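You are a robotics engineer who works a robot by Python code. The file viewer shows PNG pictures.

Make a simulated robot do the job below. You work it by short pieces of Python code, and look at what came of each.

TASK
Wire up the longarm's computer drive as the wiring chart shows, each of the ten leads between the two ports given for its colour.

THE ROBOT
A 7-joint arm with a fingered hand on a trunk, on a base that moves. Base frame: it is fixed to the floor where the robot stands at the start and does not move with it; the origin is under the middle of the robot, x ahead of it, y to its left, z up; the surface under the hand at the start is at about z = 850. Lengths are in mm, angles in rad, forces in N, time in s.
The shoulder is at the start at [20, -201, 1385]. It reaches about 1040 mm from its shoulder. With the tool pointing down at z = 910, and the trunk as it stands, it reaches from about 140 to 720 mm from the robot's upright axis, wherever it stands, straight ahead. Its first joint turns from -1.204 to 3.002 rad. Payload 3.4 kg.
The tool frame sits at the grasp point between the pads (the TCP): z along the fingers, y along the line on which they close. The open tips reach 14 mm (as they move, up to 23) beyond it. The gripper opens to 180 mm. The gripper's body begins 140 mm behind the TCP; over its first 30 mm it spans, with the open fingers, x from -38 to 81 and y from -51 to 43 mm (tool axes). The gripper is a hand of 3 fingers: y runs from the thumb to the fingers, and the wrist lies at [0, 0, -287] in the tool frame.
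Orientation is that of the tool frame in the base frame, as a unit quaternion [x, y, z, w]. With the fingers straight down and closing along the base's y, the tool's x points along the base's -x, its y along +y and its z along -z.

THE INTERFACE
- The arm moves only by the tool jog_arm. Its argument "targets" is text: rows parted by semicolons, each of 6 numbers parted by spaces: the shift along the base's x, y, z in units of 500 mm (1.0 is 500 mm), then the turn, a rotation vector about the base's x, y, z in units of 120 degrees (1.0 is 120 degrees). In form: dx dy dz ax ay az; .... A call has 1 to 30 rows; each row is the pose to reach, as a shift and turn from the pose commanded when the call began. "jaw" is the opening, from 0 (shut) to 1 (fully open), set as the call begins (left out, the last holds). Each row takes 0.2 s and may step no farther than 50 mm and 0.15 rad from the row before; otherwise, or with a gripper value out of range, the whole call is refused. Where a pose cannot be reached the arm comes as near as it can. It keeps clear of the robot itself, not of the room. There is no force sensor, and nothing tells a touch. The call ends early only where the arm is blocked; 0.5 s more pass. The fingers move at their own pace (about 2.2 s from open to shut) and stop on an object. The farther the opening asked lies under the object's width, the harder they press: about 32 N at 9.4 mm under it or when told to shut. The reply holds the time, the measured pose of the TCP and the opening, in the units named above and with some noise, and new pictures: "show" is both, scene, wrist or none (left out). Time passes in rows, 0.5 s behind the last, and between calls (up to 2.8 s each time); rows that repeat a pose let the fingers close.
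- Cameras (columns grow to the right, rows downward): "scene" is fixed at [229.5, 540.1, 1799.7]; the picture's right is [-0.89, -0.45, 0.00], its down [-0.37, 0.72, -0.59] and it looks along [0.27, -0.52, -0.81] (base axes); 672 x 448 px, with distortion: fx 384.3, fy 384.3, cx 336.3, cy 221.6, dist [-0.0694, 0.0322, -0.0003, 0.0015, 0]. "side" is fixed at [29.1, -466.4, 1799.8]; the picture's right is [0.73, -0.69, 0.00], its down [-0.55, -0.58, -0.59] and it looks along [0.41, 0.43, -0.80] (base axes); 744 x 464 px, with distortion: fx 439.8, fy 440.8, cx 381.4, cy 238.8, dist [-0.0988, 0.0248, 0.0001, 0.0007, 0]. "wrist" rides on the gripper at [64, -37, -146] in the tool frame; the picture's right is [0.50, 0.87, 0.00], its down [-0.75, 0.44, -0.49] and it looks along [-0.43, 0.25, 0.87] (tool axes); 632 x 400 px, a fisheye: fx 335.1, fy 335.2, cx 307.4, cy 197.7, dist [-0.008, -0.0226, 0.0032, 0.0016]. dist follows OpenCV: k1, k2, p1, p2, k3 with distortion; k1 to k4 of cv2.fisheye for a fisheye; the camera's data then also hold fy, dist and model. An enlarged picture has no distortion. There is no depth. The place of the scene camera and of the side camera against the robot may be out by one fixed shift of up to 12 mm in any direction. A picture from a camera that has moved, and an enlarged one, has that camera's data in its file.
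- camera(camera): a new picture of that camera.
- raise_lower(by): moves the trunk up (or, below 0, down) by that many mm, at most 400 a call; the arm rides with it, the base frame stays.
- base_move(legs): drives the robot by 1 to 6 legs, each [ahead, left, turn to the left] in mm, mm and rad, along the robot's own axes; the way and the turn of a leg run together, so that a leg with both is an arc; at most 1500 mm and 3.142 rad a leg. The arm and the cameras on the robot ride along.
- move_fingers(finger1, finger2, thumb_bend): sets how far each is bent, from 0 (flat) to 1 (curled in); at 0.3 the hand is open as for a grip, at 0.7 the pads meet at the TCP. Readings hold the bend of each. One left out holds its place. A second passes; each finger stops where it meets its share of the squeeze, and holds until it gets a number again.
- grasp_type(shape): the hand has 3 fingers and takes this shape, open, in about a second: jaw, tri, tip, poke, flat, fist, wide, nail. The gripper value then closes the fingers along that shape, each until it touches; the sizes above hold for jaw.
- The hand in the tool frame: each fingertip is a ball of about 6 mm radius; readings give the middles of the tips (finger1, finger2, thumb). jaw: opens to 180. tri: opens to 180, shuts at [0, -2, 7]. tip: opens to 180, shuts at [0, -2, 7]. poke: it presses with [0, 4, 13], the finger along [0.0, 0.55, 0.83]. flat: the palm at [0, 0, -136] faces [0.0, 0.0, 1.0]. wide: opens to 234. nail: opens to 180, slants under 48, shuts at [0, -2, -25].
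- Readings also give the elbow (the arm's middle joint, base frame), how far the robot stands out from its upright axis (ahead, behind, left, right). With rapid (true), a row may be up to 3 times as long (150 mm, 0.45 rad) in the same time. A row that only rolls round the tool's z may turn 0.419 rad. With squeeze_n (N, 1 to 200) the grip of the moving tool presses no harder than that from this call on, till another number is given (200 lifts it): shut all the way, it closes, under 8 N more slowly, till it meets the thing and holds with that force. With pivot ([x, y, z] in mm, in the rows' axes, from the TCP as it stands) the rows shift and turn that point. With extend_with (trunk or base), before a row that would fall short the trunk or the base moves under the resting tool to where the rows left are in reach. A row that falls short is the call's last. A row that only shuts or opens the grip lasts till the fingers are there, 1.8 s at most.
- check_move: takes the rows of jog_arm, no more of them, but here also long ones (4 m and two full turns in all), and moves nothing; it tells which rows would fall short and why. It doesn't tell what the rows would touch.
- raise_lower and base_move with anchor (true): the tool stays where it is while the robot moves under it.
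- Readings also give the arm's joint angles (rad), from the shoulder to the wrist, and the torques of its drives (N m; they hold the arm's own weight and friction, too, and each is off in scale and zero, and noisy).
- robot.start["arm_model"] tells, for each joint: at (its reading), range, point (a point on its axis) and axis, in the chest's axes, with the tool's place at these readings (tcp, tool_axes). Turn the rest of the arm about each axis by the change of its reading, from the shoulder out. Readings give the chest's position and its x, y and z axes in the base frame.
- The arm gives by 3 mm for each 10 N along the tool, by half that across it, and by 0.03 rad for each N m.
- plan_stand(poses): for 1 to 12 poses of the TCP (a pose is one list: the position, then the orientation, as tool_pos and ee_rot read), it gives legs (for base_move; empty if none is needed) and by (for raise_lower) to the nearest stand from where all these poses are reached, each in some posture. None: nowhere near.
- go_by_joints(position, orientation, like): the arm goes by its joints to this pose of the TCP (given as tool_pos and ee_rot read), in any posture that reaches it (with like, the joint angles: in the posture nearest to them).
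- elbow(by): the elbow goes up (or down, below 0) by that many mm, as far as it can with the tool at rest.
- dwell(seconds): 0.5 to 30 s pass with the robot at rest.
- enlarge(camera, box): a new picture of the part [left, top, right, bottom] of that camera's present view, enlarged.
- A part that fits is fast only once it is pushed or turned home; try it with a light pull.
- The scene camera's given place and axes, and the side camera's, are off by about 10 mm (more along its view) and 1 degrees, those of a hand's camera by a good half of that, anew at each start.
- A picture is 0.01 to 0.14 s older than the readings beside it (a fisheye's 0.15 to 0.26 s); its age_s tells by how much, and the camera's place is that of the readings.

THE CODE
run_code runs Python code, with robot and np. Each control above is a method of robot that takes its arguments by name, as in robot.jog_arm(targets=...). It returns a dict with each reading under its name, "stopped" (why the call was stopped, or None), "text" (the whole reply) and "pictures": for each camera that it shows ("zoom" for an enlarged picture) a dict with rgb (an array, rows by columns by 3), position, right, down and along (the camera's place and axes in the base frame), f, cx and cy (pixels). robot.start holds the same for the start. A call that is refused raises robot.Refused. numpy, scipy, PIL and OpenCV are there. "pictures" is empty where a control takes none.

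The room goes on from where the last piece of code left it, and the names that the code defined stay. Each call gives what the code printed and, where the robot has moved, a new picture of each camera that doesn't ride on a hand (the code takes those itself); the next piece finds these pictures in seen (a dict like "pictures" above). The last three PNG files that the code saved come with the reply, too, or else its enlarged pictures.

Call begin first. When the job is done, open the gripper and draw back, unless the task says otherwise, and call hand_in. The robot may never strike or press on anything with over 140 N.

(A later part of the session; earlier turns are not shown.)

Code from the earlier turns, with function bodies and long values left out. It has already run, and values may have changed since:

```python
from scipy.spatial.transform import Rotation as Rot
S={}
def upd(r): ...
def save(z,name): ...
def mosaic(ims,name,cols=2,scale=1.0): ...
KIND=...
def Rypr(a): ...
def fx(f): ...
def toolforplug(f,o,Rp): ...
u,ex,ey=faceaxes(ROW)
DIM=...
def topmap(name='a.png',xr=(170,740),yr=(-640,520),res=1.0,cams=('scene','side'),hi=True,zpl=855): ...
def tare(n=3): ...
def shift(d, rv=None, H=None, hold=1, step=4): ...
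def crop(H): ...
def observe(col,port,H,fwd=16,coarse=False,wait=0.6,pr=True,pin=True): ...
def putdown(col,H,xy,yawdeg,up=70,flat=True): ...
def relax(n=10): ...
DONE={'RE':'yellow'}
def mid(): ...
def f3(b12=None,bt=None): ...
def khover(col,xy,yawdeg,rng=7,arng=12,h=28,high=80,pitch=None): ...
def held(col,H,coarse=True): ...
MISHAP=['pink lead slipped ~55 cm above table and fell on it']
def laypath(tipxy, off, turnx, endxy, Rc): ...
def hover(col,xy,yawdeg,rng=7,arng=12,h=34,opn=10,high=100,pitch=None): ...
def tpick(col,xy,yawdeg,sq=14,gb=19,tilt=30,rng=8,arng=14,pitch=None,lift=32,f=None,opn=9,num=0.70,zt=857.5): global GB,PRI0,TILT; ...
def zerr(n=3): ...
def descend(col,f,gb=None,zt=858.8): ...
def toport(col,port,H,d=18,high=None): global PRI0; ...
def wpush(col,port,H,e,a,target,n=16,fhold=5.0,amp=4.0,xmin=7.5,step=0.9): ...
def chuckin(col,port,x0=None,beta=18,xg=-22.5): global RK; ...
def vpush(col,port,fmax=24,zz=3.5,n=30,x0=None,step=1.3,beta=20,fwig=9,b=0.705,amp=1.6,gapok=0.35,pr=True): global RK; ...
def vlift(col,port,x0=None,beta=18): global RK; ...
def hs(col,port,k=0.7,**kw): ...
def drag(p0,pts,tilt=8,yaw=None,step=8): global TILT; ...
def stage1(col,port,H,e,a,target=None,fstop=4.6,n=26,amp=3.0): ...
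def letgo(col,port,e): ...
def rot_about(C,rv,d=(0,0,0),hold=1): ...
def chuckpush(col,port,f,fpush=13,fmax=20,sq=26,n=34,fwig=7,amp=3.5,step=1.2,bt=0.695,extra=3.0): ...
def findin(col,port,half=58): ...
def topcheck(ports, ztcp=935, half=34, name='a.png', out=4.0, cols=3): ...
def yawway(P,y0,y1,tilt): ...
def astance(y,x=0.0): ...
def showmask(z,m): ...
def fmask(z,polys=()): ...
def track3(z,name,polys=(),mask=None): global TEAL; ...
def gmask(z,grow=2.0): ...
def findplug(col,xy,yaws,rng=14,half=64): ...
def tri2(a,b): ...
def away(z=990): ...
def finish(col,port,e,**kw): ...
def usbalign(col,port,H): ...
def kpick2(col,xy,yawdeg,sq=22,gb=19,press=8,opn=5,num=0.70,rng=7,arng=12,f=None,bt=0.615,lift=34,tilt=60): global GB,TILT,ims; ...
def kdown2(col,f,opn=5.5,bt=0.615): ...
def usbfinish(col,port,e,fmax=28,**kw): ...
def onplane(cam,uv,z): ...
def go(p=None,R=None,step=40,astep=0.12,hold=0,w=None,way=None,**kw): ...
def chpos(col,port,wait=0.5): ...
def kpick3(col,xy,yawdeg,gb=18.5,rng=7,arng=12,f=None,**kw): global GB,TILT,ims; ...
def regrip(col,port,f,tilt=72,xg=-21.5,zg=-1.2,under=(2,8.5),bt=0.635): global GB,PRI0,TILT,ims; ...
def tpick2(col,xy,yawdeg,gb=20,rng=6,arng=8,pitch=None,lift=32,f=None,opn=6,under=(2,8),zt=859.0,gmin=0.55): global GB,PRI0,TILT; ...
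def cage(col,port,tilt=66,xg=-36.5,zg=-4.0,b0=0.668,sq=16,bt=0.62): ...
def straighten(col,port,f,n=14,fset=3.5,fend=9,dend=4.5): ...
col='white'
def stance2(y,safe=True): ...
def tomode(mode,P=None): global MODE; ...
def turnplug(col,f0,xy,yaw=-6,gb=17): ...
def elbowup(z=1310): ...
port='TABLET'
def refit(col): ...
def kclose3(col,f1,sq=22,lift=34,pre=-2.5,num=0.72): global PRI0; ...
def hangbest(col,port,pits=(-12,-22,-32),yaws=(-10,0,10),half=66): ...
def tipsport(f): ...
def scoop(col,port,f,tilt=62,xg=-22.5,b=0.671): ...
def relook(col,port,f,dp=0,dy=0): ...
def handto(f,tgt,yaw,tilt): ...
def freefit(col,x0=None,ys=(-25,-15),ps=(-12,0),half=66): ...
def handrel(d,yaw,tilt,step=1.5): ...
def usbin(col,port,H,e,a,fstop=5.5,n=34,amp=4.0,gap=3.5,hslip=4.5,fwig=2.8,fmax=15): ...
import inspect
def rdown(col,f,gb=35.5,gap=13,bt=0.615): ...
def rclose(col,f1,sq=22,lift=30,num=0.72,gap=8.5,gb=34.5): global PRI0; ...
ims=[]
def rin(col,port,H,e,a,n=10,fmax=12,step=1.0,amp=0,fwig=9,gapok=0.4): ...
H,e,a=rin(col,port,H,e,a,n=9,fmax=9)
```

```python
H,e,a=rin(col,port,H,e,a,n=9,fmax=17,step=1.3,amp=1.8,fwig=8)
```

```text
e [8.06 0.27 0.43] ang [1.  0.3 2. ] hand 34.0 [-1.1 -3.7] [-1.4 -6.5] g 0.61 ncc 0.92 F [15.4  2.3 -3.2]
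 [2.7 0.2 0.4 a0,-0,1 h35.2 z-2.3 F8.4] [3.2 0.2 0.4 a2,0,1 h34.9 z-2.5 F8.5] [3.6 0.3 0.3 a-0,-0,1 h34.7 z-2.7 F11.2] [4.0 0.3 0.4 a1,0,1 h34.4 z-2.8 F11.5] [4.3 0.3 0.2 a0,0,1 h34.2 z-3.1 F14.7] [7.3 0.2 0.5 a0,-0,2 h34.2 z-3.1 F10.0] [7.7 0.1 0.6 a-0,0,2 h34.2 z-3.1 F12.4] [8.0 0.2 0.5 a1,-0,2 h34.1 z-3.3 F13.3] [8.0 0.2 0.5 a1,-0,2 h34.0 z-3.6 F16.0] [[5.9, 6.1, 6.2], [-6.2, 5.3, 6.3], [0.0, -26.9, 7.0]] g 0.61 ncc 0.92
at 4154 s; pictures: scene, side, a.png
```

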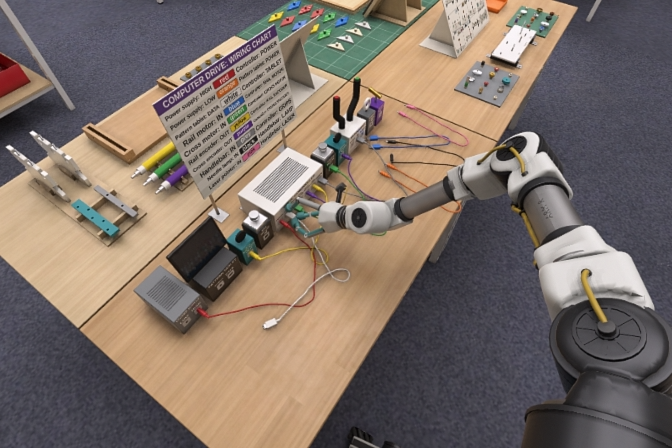

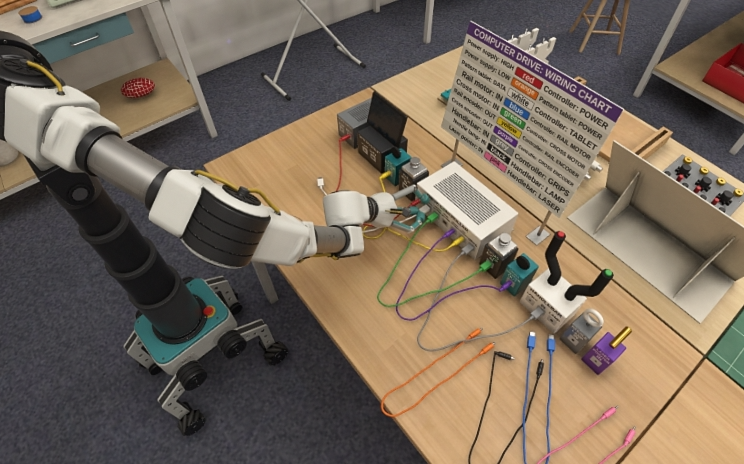

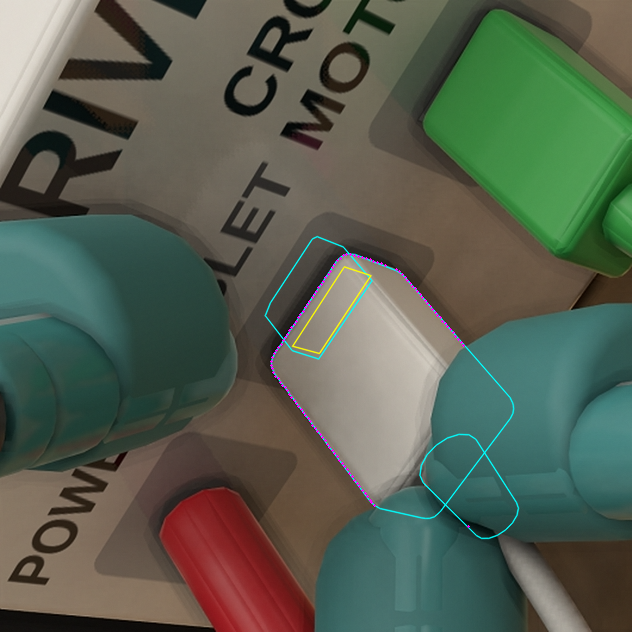

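```python
H,e,a=rin(col,port,H,e,a,n=4,fmax=21,step=1.3,amp=1.2,fwig=8,gapok=-1)
def rletgo(col,port):
    relax(16); f3(0.645,0.60); shift([-8,0,9]); S['hx']=np.zeros(6); f=findin(col,port); save(f['im'],'b.png'); return f
f=rletgo(col,port)
```

```text
e [8.14 0.26 0.46] ang [0.9 0.2 2.1] hand 32.9 [-1.7 -5.2] [-1.5 -7. ] g 0.61 ncc 0.89 F [21.7  2.  -6.2]
 [8.1 0.2 0.7 a1,-1,2 h33.8 z-4.0 F16.9] [8.1 0.2 0.6 a1,-1,2 h33.6 z-4.3 F20.1] [8.2 0.2 0.5 a1,0,2 h32.9 z-5.1 F18.6] [8.2 0.3 0.4 a1,0,2 h32.9 z-5.2 F23.5] [[6.9, 8.1, 5.7], [-4.4, 7.1, 5.5], [0.0, -26.9, 7.0]] g 0.61 ncc 0.89
depth 8.9 ang [-0.3  0.3  1.3] tips [[-45.3, -15.9, 12.1], [-46.4, 19.3, 10.5], [-22.4, 5.4, 42.8]] g 0.83 ncc 0.96 F [ 1.2  0.6 -0.7]
GAP 0.1
at 4166 s; pictures: scene, side, a.png, b.png
```

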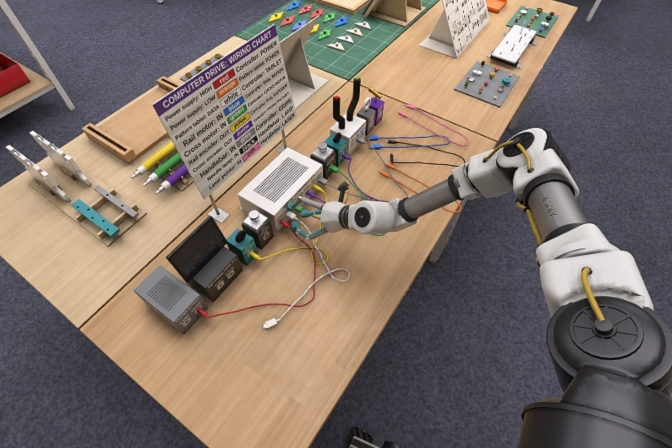

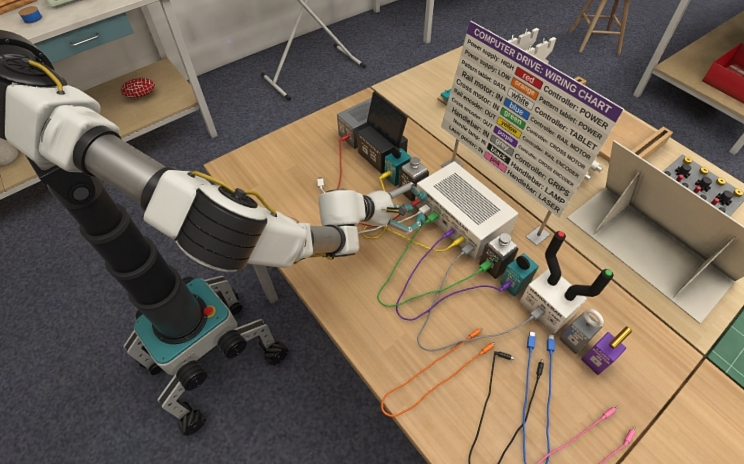

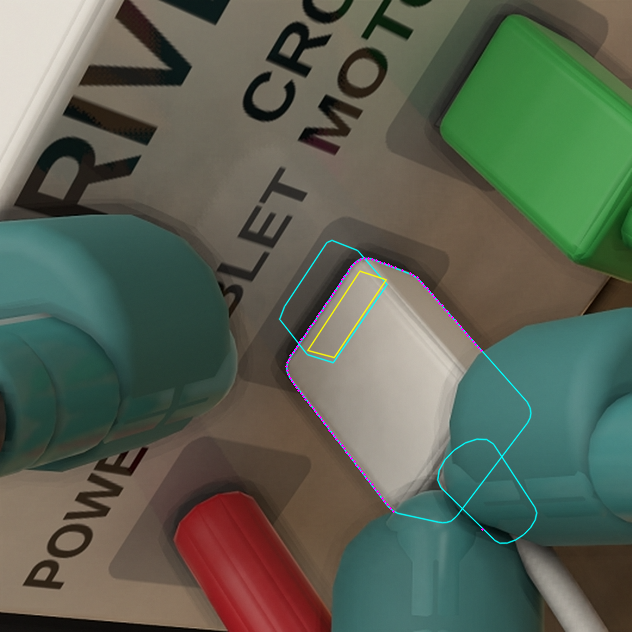

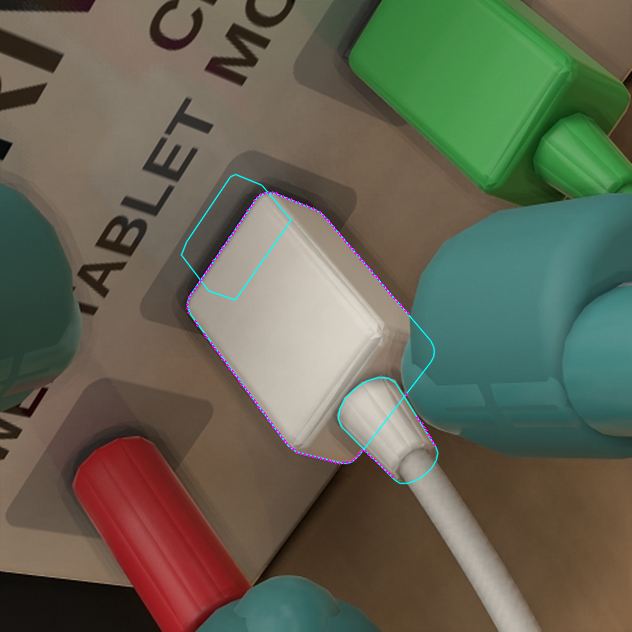

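```python
DONE['TABLET']='white' if isinstance(list(DONE.values())[0],str) else f['gap']
print(DONE)
shift([-25,0,35],step=10); go(S['p']+[-20,0,50])
```

```text
{'RE': 'yellow', 'GRIPS': 'grey', 'IN': 'grey', 'POWER': 'red', 'RENC': 'yellow', 'CE': 'purple', 'CENC': 'purple', 'CMOT': 'green', 'CM': 'green', 'HIGH': 'red', 'TABLET': 'white'}
at 4169 s; pictures: scene, side
```

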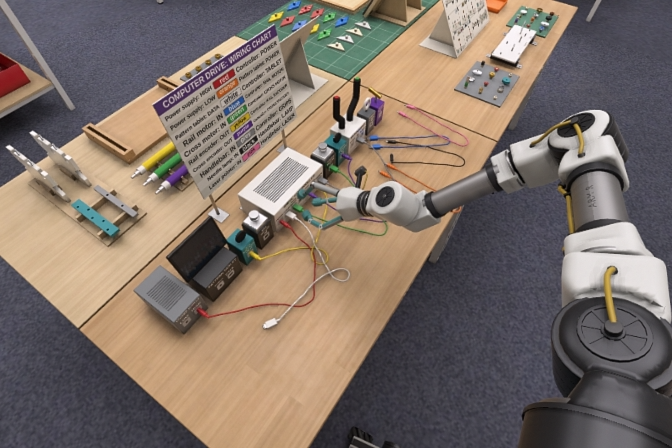

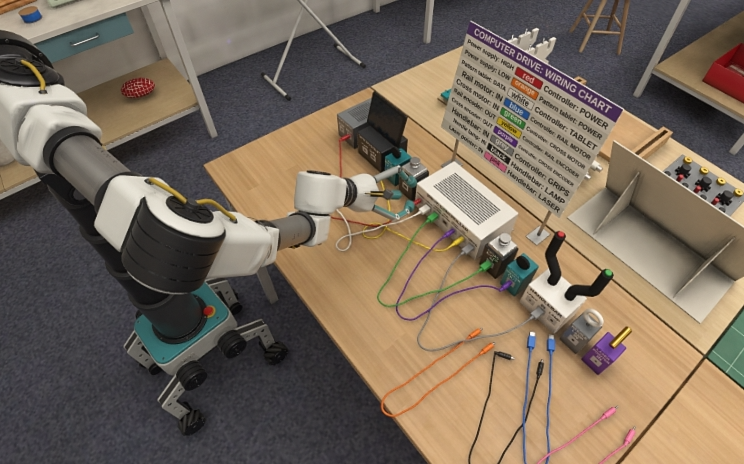

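```python
tomode('T'); stance2(730)
topmap('a.png',(380,760),(-50,480),0.6)
print(S['last']['robot x, y, heading'],S['p'],S['last']['elbow'])
```

```text
base [4.9, 724.9, -0.007] tool [548.6, 209.4, 998.8] elbow [46.6, 139.7, 1390.6]
[2.8, 725.5, -0.003] [548.99 213.65 999.76] [48.4, 145.0, 1388.0]
at 4188 s; pictures: scene, side, a.png
```

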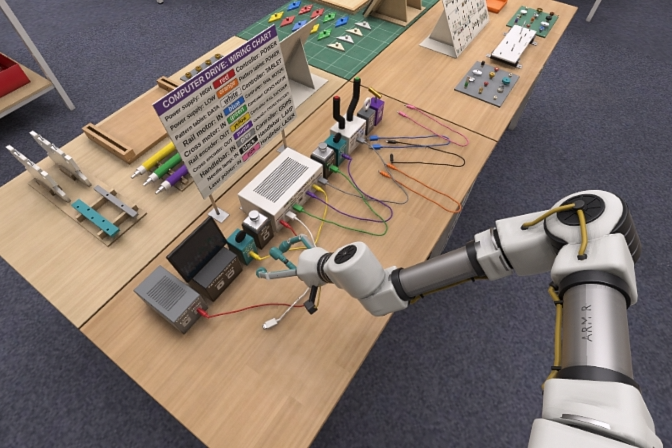

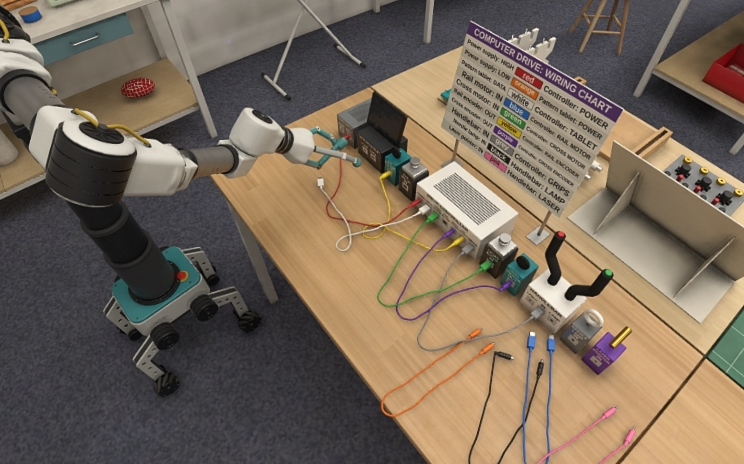

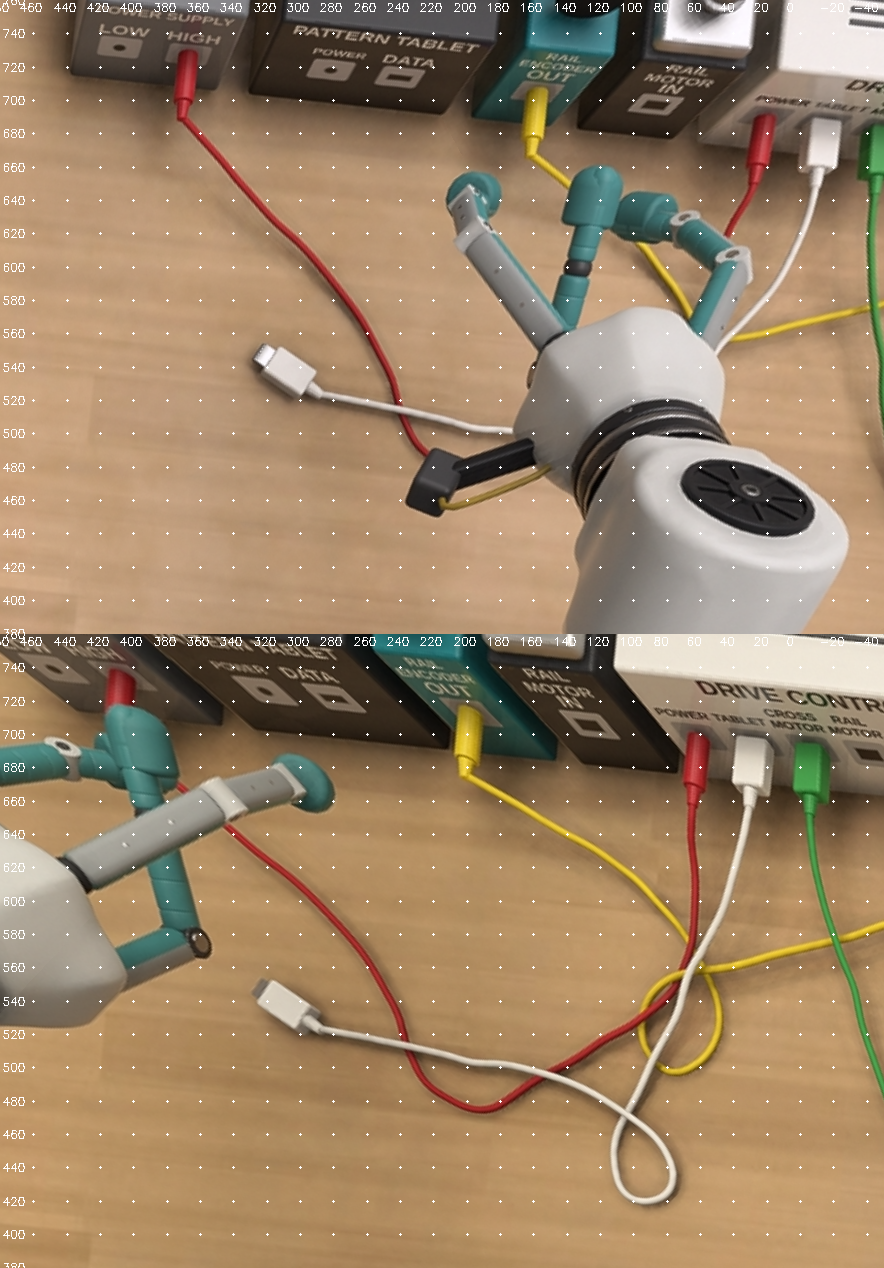

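```python
col,port='white','TDATA'
GB=17; TILT=np.radians(30); S['gw']=None
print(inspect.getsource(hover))
f0=hover(col,(546,315),55,rng=10,arng=16); save(f0['im'],'b.png')
```

```text
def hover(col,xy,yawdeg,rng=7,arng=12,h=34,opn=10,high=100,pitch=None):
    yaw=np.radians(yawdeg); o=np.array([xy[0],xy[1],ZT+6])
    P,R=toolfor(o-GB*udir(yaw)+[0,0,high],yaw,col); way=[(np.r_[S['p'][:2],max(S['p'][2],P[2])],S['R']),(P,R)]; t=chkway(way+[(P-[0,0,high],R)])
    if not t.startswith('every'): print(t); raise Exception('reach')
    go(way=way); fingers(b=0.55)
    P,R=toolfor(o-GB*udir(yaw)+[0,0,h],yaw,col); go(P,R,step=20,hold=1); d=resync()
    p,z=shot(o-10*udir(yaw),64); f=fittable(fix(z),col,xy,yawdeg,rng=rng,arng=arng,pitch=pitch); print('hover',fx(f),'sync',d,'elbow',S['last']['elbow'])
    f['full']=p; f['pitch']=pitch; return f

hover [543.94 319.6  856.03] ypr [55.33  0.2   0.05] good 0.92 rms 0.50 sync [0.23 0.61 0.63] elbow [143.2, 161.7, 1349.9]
at 4197 s; pictures: scene, side, b.png
```

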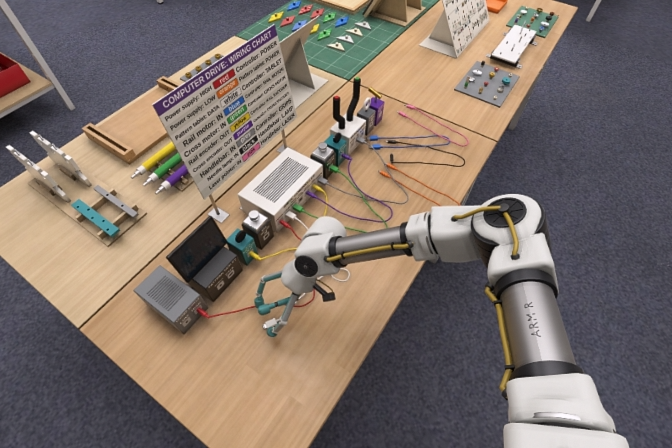

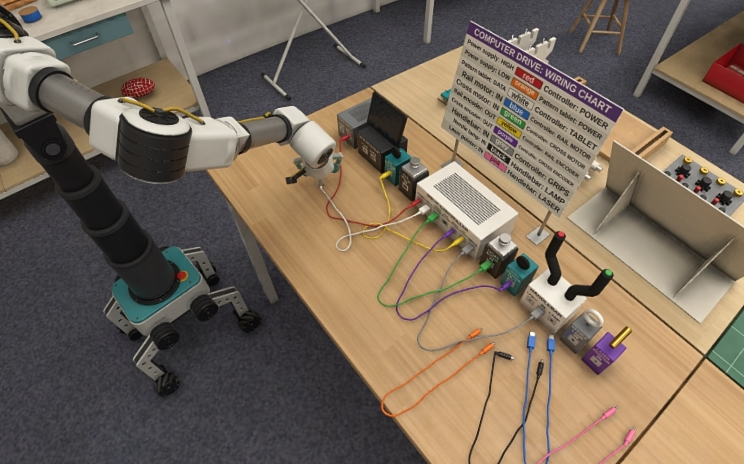

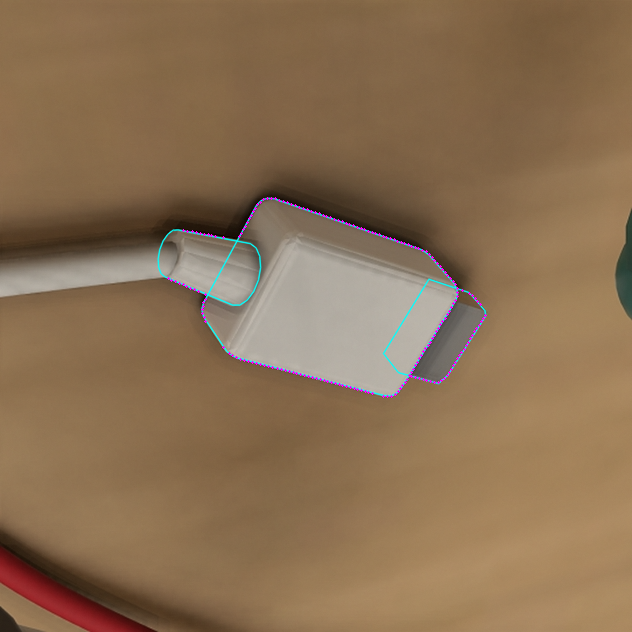

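```python
H=tpick2(col,f0['o'][:2],np.degrees(f0['x'][3]),gb=17,under=(5,),lift=32,f=f0)
putdown(col,H,(620,205),-6,up=45); go(hold=1,squeeze_n=20); f=findplug(col,(620,205),(-21,9),rng=12); print('laid',fx(f)); save(f['im'],'b.png')
```

```text
zerr [-1.8 -1.3 -0.9]
down [542.79 318.85 856.02] ypr [55.22  0.38  0.02] good 0.77 rms 0.36 [[-14.3, 19.0, 4.0], [-15.2, -17.9, 4.6]] [-0.5 -0.3  1.1]
5 [[14.1, 7.2, 7.0], [-13.7, 7.2, 7.6]] [-0.6 -0.6  0.9]
held [15.88  0.17 -4.04] ypr [-1.9   1.28  1.03] good 0.65 rms 0.37 [ 0.7 -3.7] balls [-0.6  0.5 -1.3] [[14.1, 7.8, 7.3], [-13.2, 7.0, 8.4]] [0.66, 0.66]
laid [620.6  205.19 856.02] ypr [-6.58  0.2  -0.02] good 0.81 rms 0.41
at 4215 s; pictures: scene, side, a.png, b.png
```

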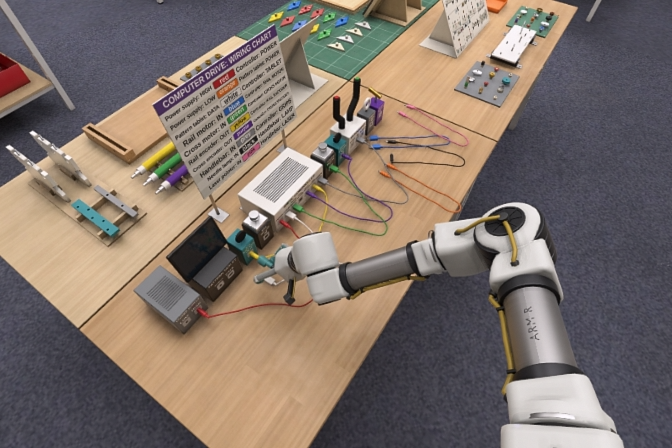

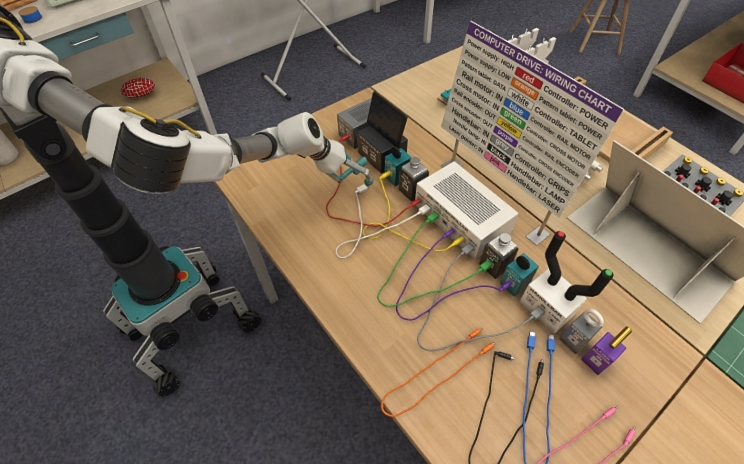

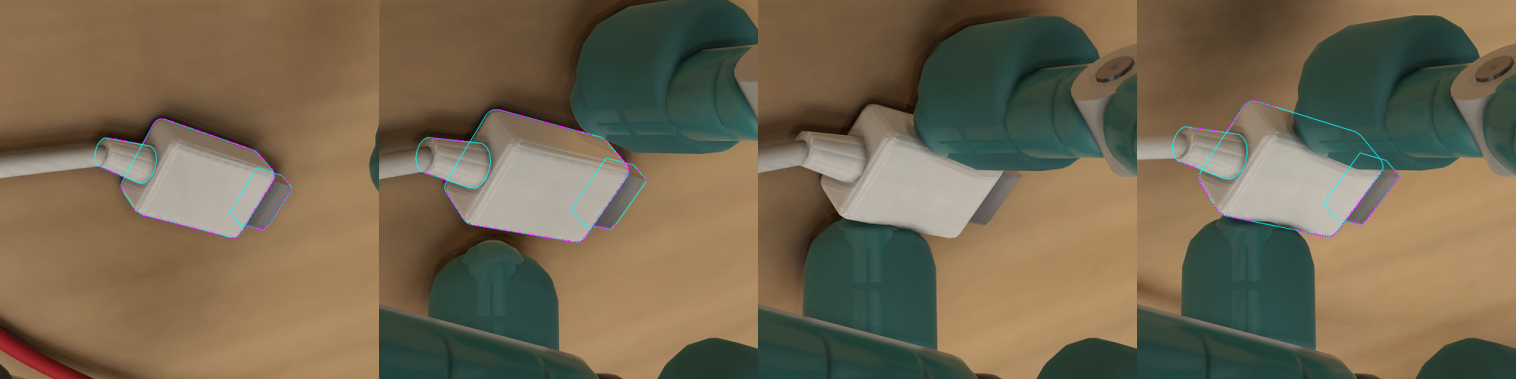

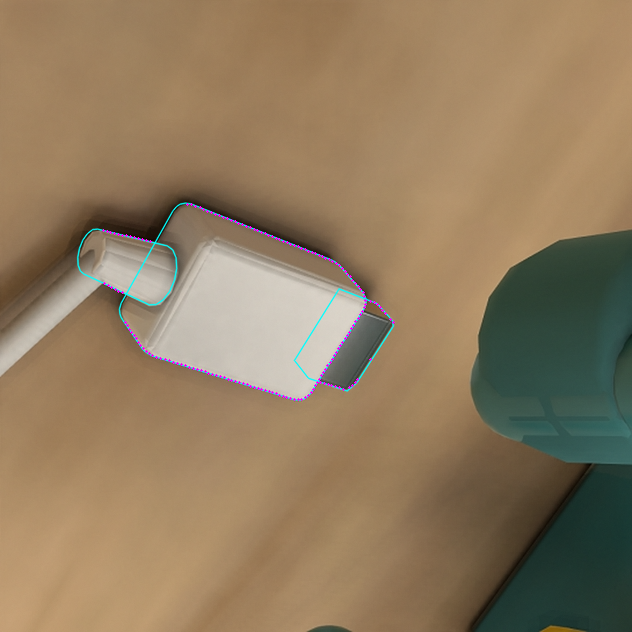

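```python
H=tpick2(col,f['o'][:2],np.degrees(f['x'][3]),gb=17,under=(5,),lift=20)
putdown(col,H,(615,232),33,up=45); go(hold=1,squeeze_n=20); f=findplug(col,(615,232),(20,44),rng=8); print('laid',fx(f)); save(f['im'],'b.png')
def rpick(col,xy,yawdeg,rng=7,arng=12,gb=34.5,**kw):
    global GB,TILT,ims
    tomode('K'); S['gw']=7.0; GB=35.5; TILT=np.radians(60); ims=[]
    f=khover(col,xy,yawdeg,rng=rng,arng=arng)
    if f['good']<0.5: save(f['im'],'a.png'); raise Exception('poor fit')
    f1=rdown(col,f); ims.append(f1['im']); GB=34.0
    H=rclose(col,f1,gb=gb,**kw); mosaic(ims,'a.png',cols=3,scale=0.8); return H
```

```text
hover [619.75 205.01 856.02] ypr [-6.53  0.25  0.03] good 0.82 rms 0.41 sync [-0.79 -0.46 -0.38] elbow [134.9, 164.7, 1328.4]
zerr [-0.5  0.3  0.3]
down [618.06 204.29 856.02] ypr [-6.54  0.39  0.02] good 0.76 rms 0.37 [[-14.5, 18.5, 4.7], [-15.0, -19.3, 4.6]] [0.1 0.1 0.1]
5 [[14.2, 6.4, 7.1], [-13.4, 6.4, 6.5]] [-0.   0.4 -0.3]
held [15.8   0.56 -3.36] ypr [-0.71  2.11 -0.99] good 0.70 rms 0.38 [ 0.8 -2.8] balls [-2.   0.4 -0.9] [[14.2, 6.4, 7.1], [-13.4, 6.4, 6.5]] [0.66, 0.66]
laid [616.31 231.54 856.03] ypr [34.04  0.18  0.04] good 0.95 rms 0.51
at 4241 s; pictures: scene, side, a.png, b.png
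```

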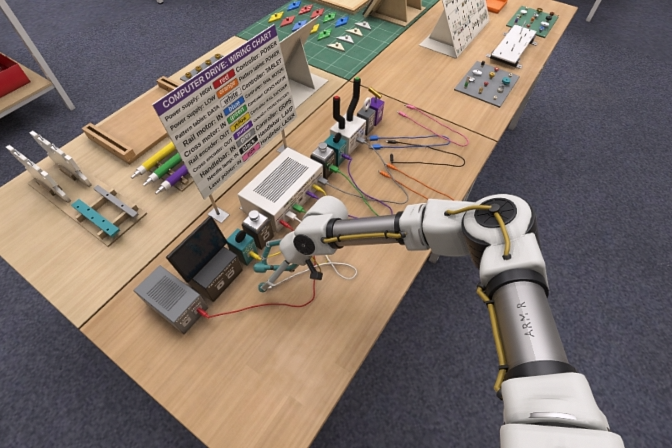

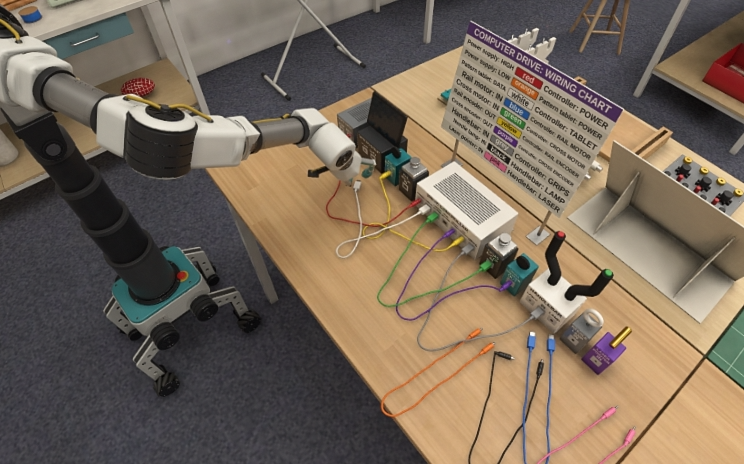

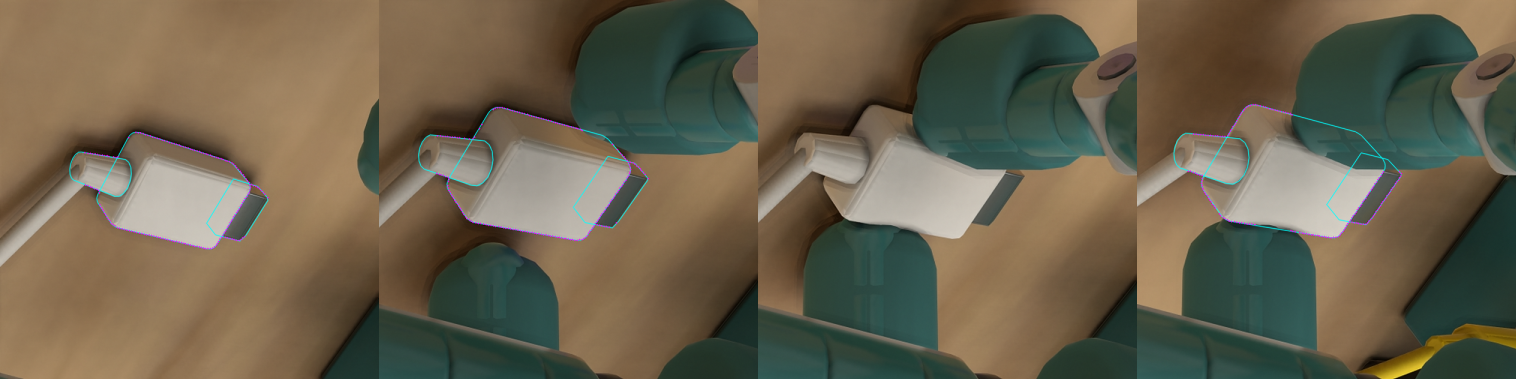

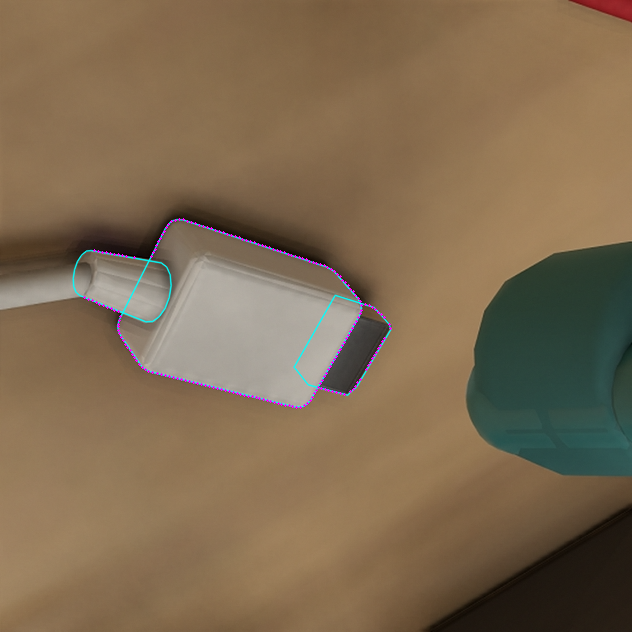

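```python
H=rpick(col,f['o'][:2],np.degrees(f['x'][3]),rng=5,arng=8)
```

```text
hover [614.89 232.18 856.02] ypr [34.13  0.22  0.02] good 0.81 rms 0.39 sync [ 0.78 -0.12 -0.24] elbow [68.1, 175.1, 1207.7]
down [615.9  233.14 856.02] ypr [34.17  0.13  0.03] good 0.76 rms 0.40 [[-37.5, -12.8, 1.9], [-38.3, 13.3, 1.7]]  -1.4 -4.4
[[10.9, 6.1, 7.1], [-11.4, 6.5, 7.4]] [ 0.1  0.2 -0.5] -0.7 -2.3 tips [[-37.1, -10.3, 1.0], [-37.6, 13.2, 1.4]] g 0.69 [ 0.7  0.6 -2.6]
[[6.0, 2.8, 5.9], [-5.4, 3.2, 6.0]] [ 1.2  0.8 -1. ]
[[6.0, 2.8, 5.9], [-5.4, 3.2, 6.0]]
held [35.88  0.59 -3.52] ypr [1.72 0.83 1.15] good 0.66 rms 0.29 tips in plug [[-37.1, -5.4, 5.1], [-35.9, 6.2, 4.4]] [[6.0, 4.2, 5.2], [-5.6, 4.2, 6.1]]
at 4280 s; pictures: scene, side, a.png
```

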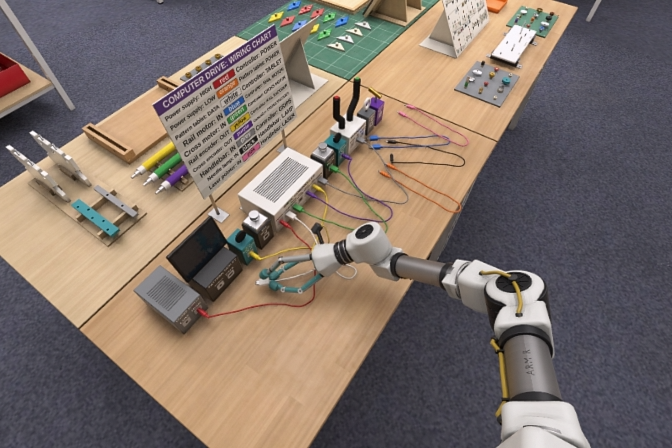

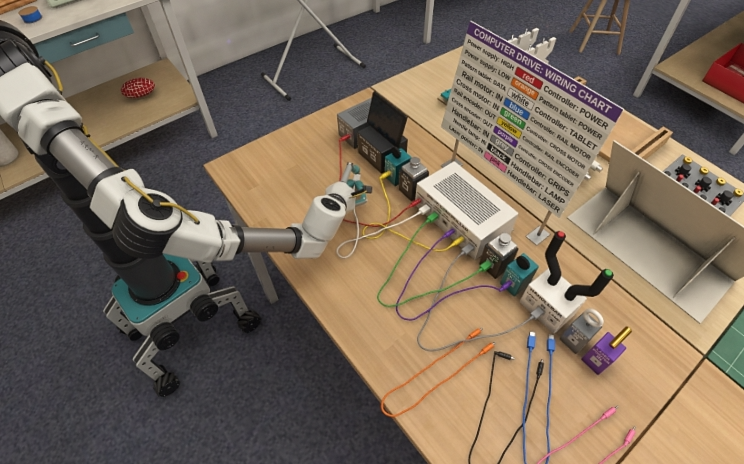

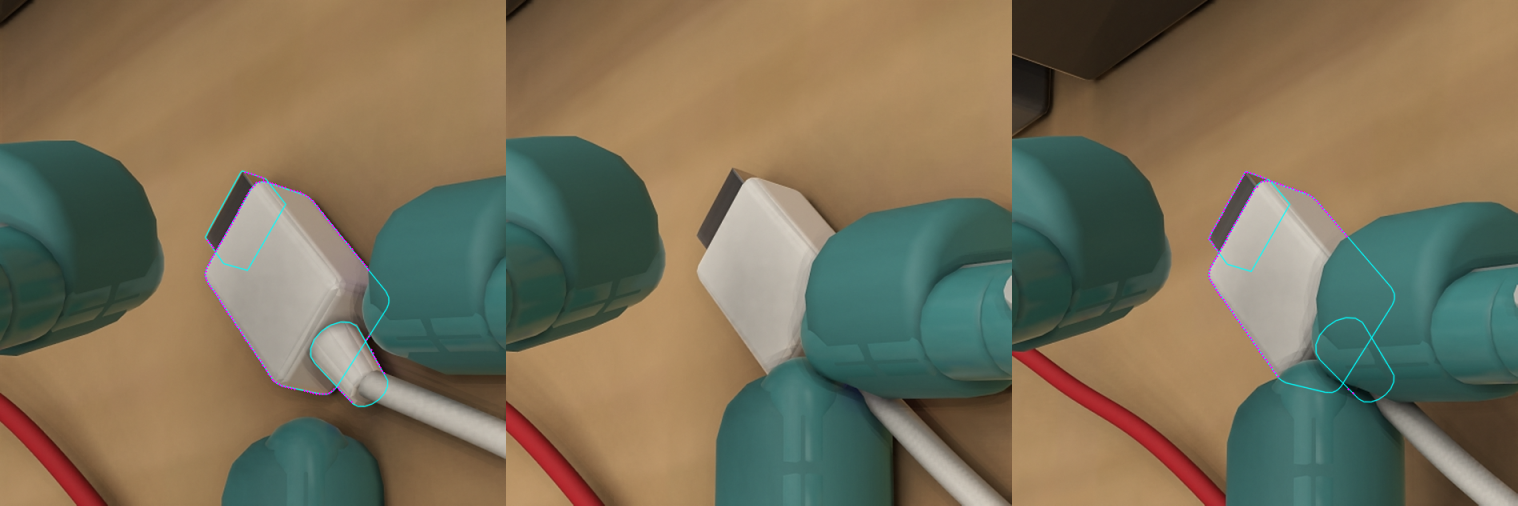

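```python
def ralign(col,port,H,high=None):
    H,e,a=toport(col,port,H,high=high)
    for k in range(2):
        if np.abs(a).max()<0.9 and np.hypot(e[1],e[2])<0.6: break
        shift([-2.5-e[0],-e[1],-e[2]],np.radians([-a[2],-a[1],-a[0]]),H); H,e,a=observe(col,port,H)
    save(H['im'],'c.png'); return H,e,a
go(S['p']+[0,0,18],step=6,hold=1)
H,e,a=ralign(col,port,H); print(S['last']['elbow'],S['last']['fingertips'])
```

```text
e [-8.   -3.32 -4.54] ang [-4.7  4.9 -2.6] hand 46.4 [-0.4 -3.1] [-3.1  5.4] g 0.14 ncc 0.89 F [-0.6 -0.   0.4]
e [ -1.17  -4.84 -11.4 ] ang [-4.  10.6 -1.9] hand 54.1 [-0.3 -2.8] [-7.2 16.1] g 0.24 ncc 0.93 F [-2.6  0.1  0.1]
e [ 4.14 -6.47 -0.36] ang [-5.1  0.5 -0.3] hand 61.6 [-0.3 -2.7] [-12.8  16.4] g 0.26 ncc 0.96 F [-1.   1.3 -1.7]
e [ 6.41 -0.06 -1.39] ang [-4.9  1.7 -0.8] hand 69.9 [-0.4 -2.9] [-12.5  17.7] g 0.26 ncc 0.96 F [-4.9  1.2 -0.5]
e [-1.51 -2.27 16.21] ang [ -1.2 -11.2   5.3] hand 75.5 [-0.4 -2.9] [-12.7   6.3] g 0.17 ncc 0.90 F [-4.3  0.   0.6]
e [-3.31 -6.96 -9.5 ] ang [-4.   6.9 -2.2] hand 72.8 [-0.4 -2.9] [-17.6  13.4] g 0.24 ncc 0.94 F [-7.8 -1.9  2.3]
[-6.5, 220.7, 1122.7] [[-11.1, 8.2, 1.2], [15.4, -2.5, -3.2], [-0.2, -26.7, 7.1]]
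at 4297 s; pictures: scene, side, c.png
```

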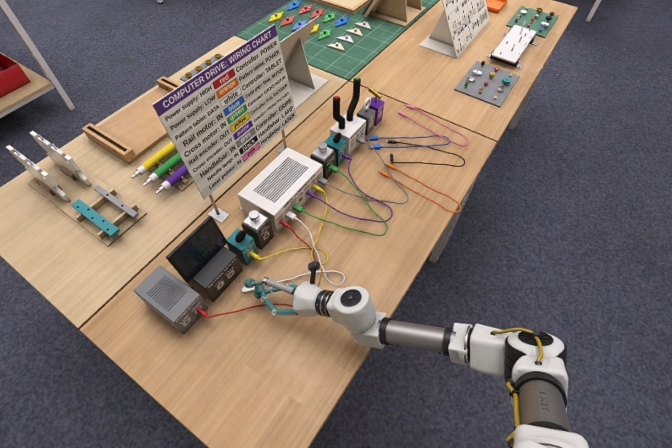

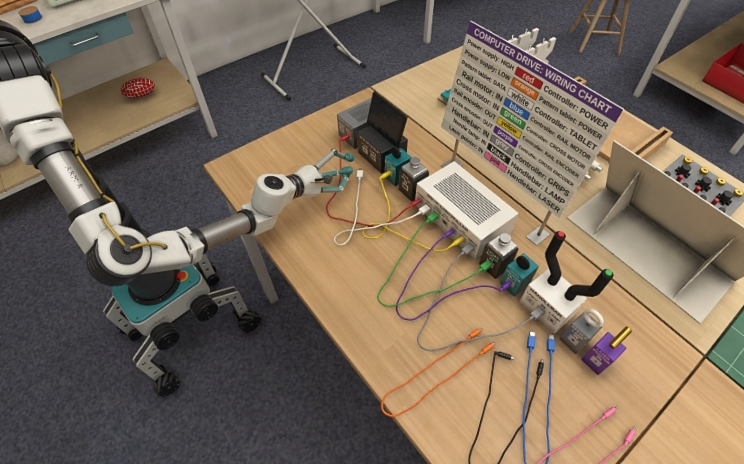

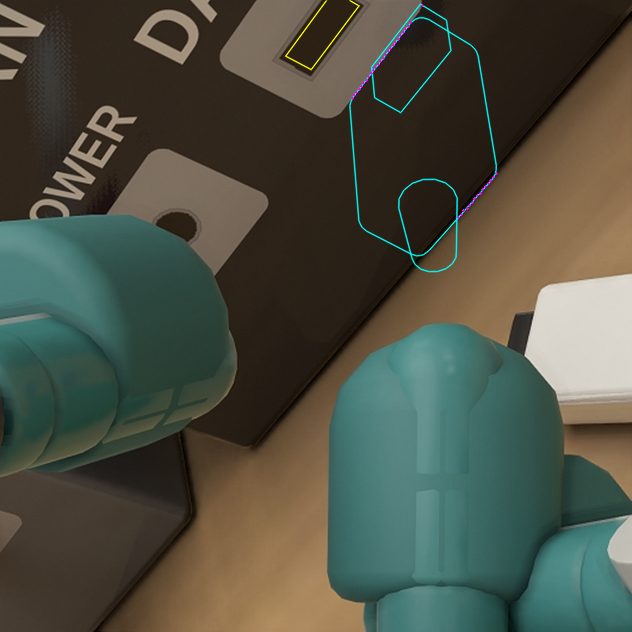

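```python
MISHAP.append('second white plug fell ~5 cm onto the table when the fingers crossed')
f3(0.6); upd(robot.dwell(seconds=0.6)); print(S['last']['fingertips'])
go(S['p']-20*u+[0,0,60],step=15); elbowup(); print(S['last']['elbow'])
_obs0=observe
def observe(col,port,H,**kw):
    T=np.array(S['last']['fingertips'])
    if T[0,0]-T[1,0]<8: raise Exception('fingers crossed/empty')
    H,e,a=_obs0(col,port,H,**kw)
    if H['good']<0.2: save(H['im'],'c.png'); raise Exception('lost plug')
    return H,e,a
topmap('a.png',(440,760),(50,420),0.6)
```

```text
[[24.9, 14.1, 7.7], [-24.9, 14.7, 7.1], [-0.2, -26.7, 7.1]]
[-7.7, 170.9, 1204.6]
at 4306 s; pictures: scene, side, a.png
```

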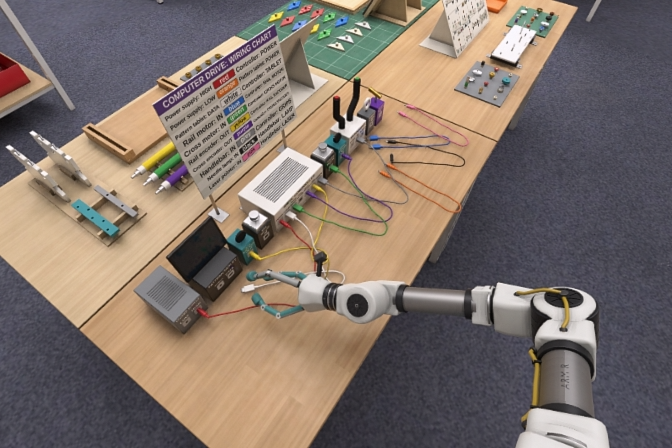

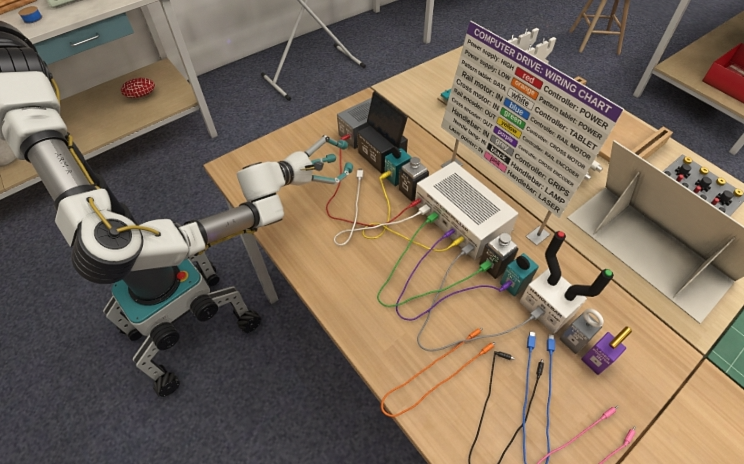

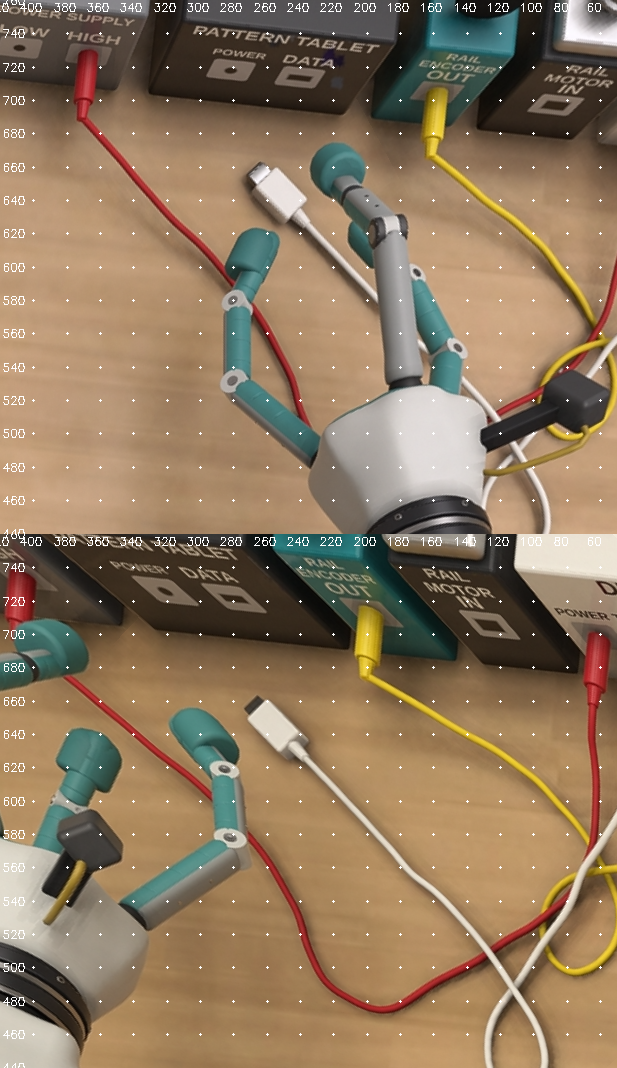

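```python
H=rpick(col,(652,262),42,rng=9,arng=12,num=0.704,sq=27,gb=34.0)
```

```text
hover [651.75 262.36 856.02] ypr [43.85  0.21 -0.02] good 0.96 rms 0.41 sync [ 0.64  0.23 -0.27] elbow [127.5, 239.8, 1124.5]
down [652.08 261.69 856.03] ypr [43.71  0.16  0.01] good 0.78 rms 0.37 [[-37.7, -12.6, 1.8], [-38.0, 13.6, 2.3]]  -0.3 -2.6
[[12.7, 7.3, 7.4], [-12.2, 6.9, 7.1]] [ 0.8  0.8 -0.4] -0.6 -0.6 -1.4 -0.8 -3.5 tips [[-36.7, -9.7, 0.7], [-33.2, 8.6, 0.4]] g 0.63 [ 0.7  0.8 -1.4]
[[5.8, 4.5, 8.3], [-4.9, 5.1, 7.1]] [ 1.2  1.8 -2.3]
[[5.8, 4.5, 8.3], [-4.9, 5.1, 7.1]]
held [38.56  2.81 -1.61] ypr [ 5.58 -4.84 -4.53] good 0.70 rms 0.32 tips in plug [[-37.3, -5.4, 4.6], [-38.5, 5.3, 4.6]] [[5.8, 4.5, 8.3], [-4.7, 6.4, 6.9]]
at 4337 s; pictures: scene, side, a.png
```

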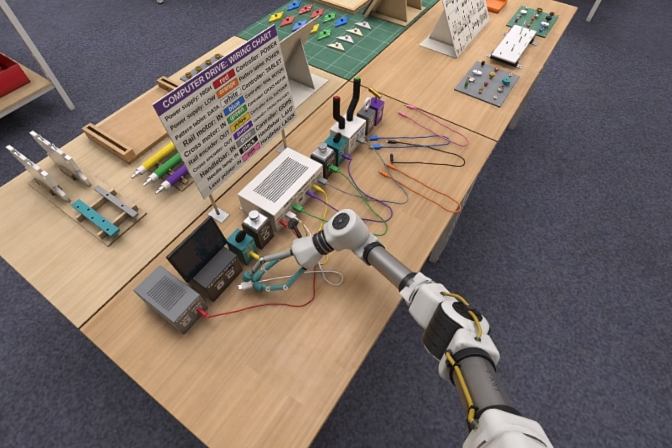

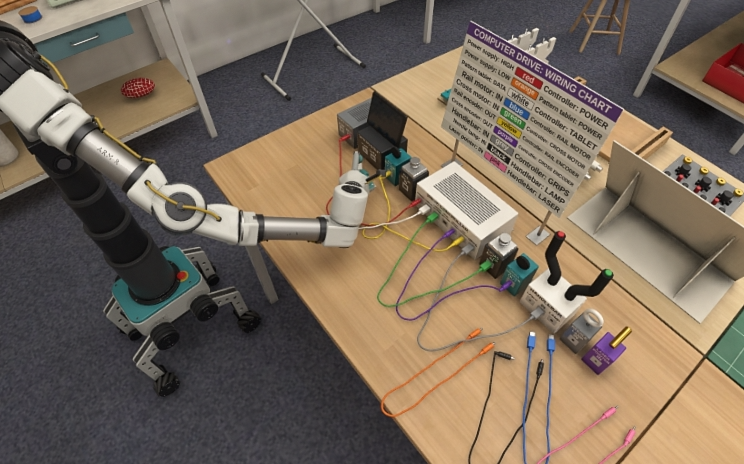

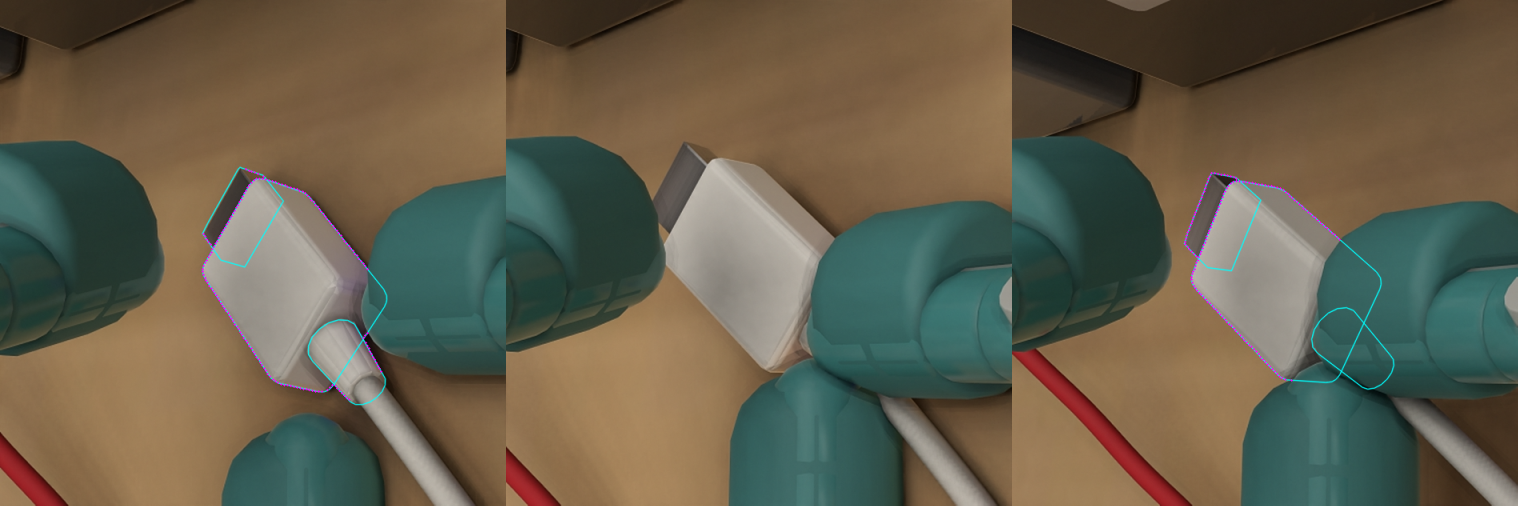

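```python
upd(robot.dwell(seconds=1.5)); H=held(col,H); ims=[H['im']]
def plugpose(H): return S['p']+S['R'].apply(H['o']), S['R']*H['R']
o,Rp=plugpose(H); print(o,np.degrees(Rp.as_euler('ZYX')))
for yw in (25,8):
    P,R=toolforplug(H,[645,258,o[2]-6],Rypr(np.radians([yw,0,0]))) if False else (None,None)
    Q=Rot.from_rotvec([0,0,np.radians(-20)]); C=S['p']+S['R'].apply(mid())
    go(C+Q.apply(S['p']-C)+[-8,6,0],Q*S['R'],step=6,astep=0.05,hold=1); H=held(col,H); ims.append(H['im'])
mosaic(ims,'a.png',cols=3,scale=0.8)
```

```text
held [38.61  2.83 -1.64] ypr [ 5.62 -4.83 -4.51] good 0.70 rms 0.34 [[5.8, 4.5, 8.3], [-4.7, 6.4, 6.9]]
[652.09 266.21 883.36] [49.47 -4.83 -4.51]
held [44.38  4.88 -1.78] ypr [ 7.12 -0.96 -0.49] good 0.07 rms 0.39 [[6.3, 2.3, 6.1], [-6.7, 3.2, 6.6]]
held [47.49 -4.92 -9.99] ypr [-5.57 13.01  2.97] good 0.30 rms 0.31 [[6.3, 2.3, 6.1], [-6.7, 3.2, 6.6]]
at 4346 s; pictures: scene, side, a.png
```

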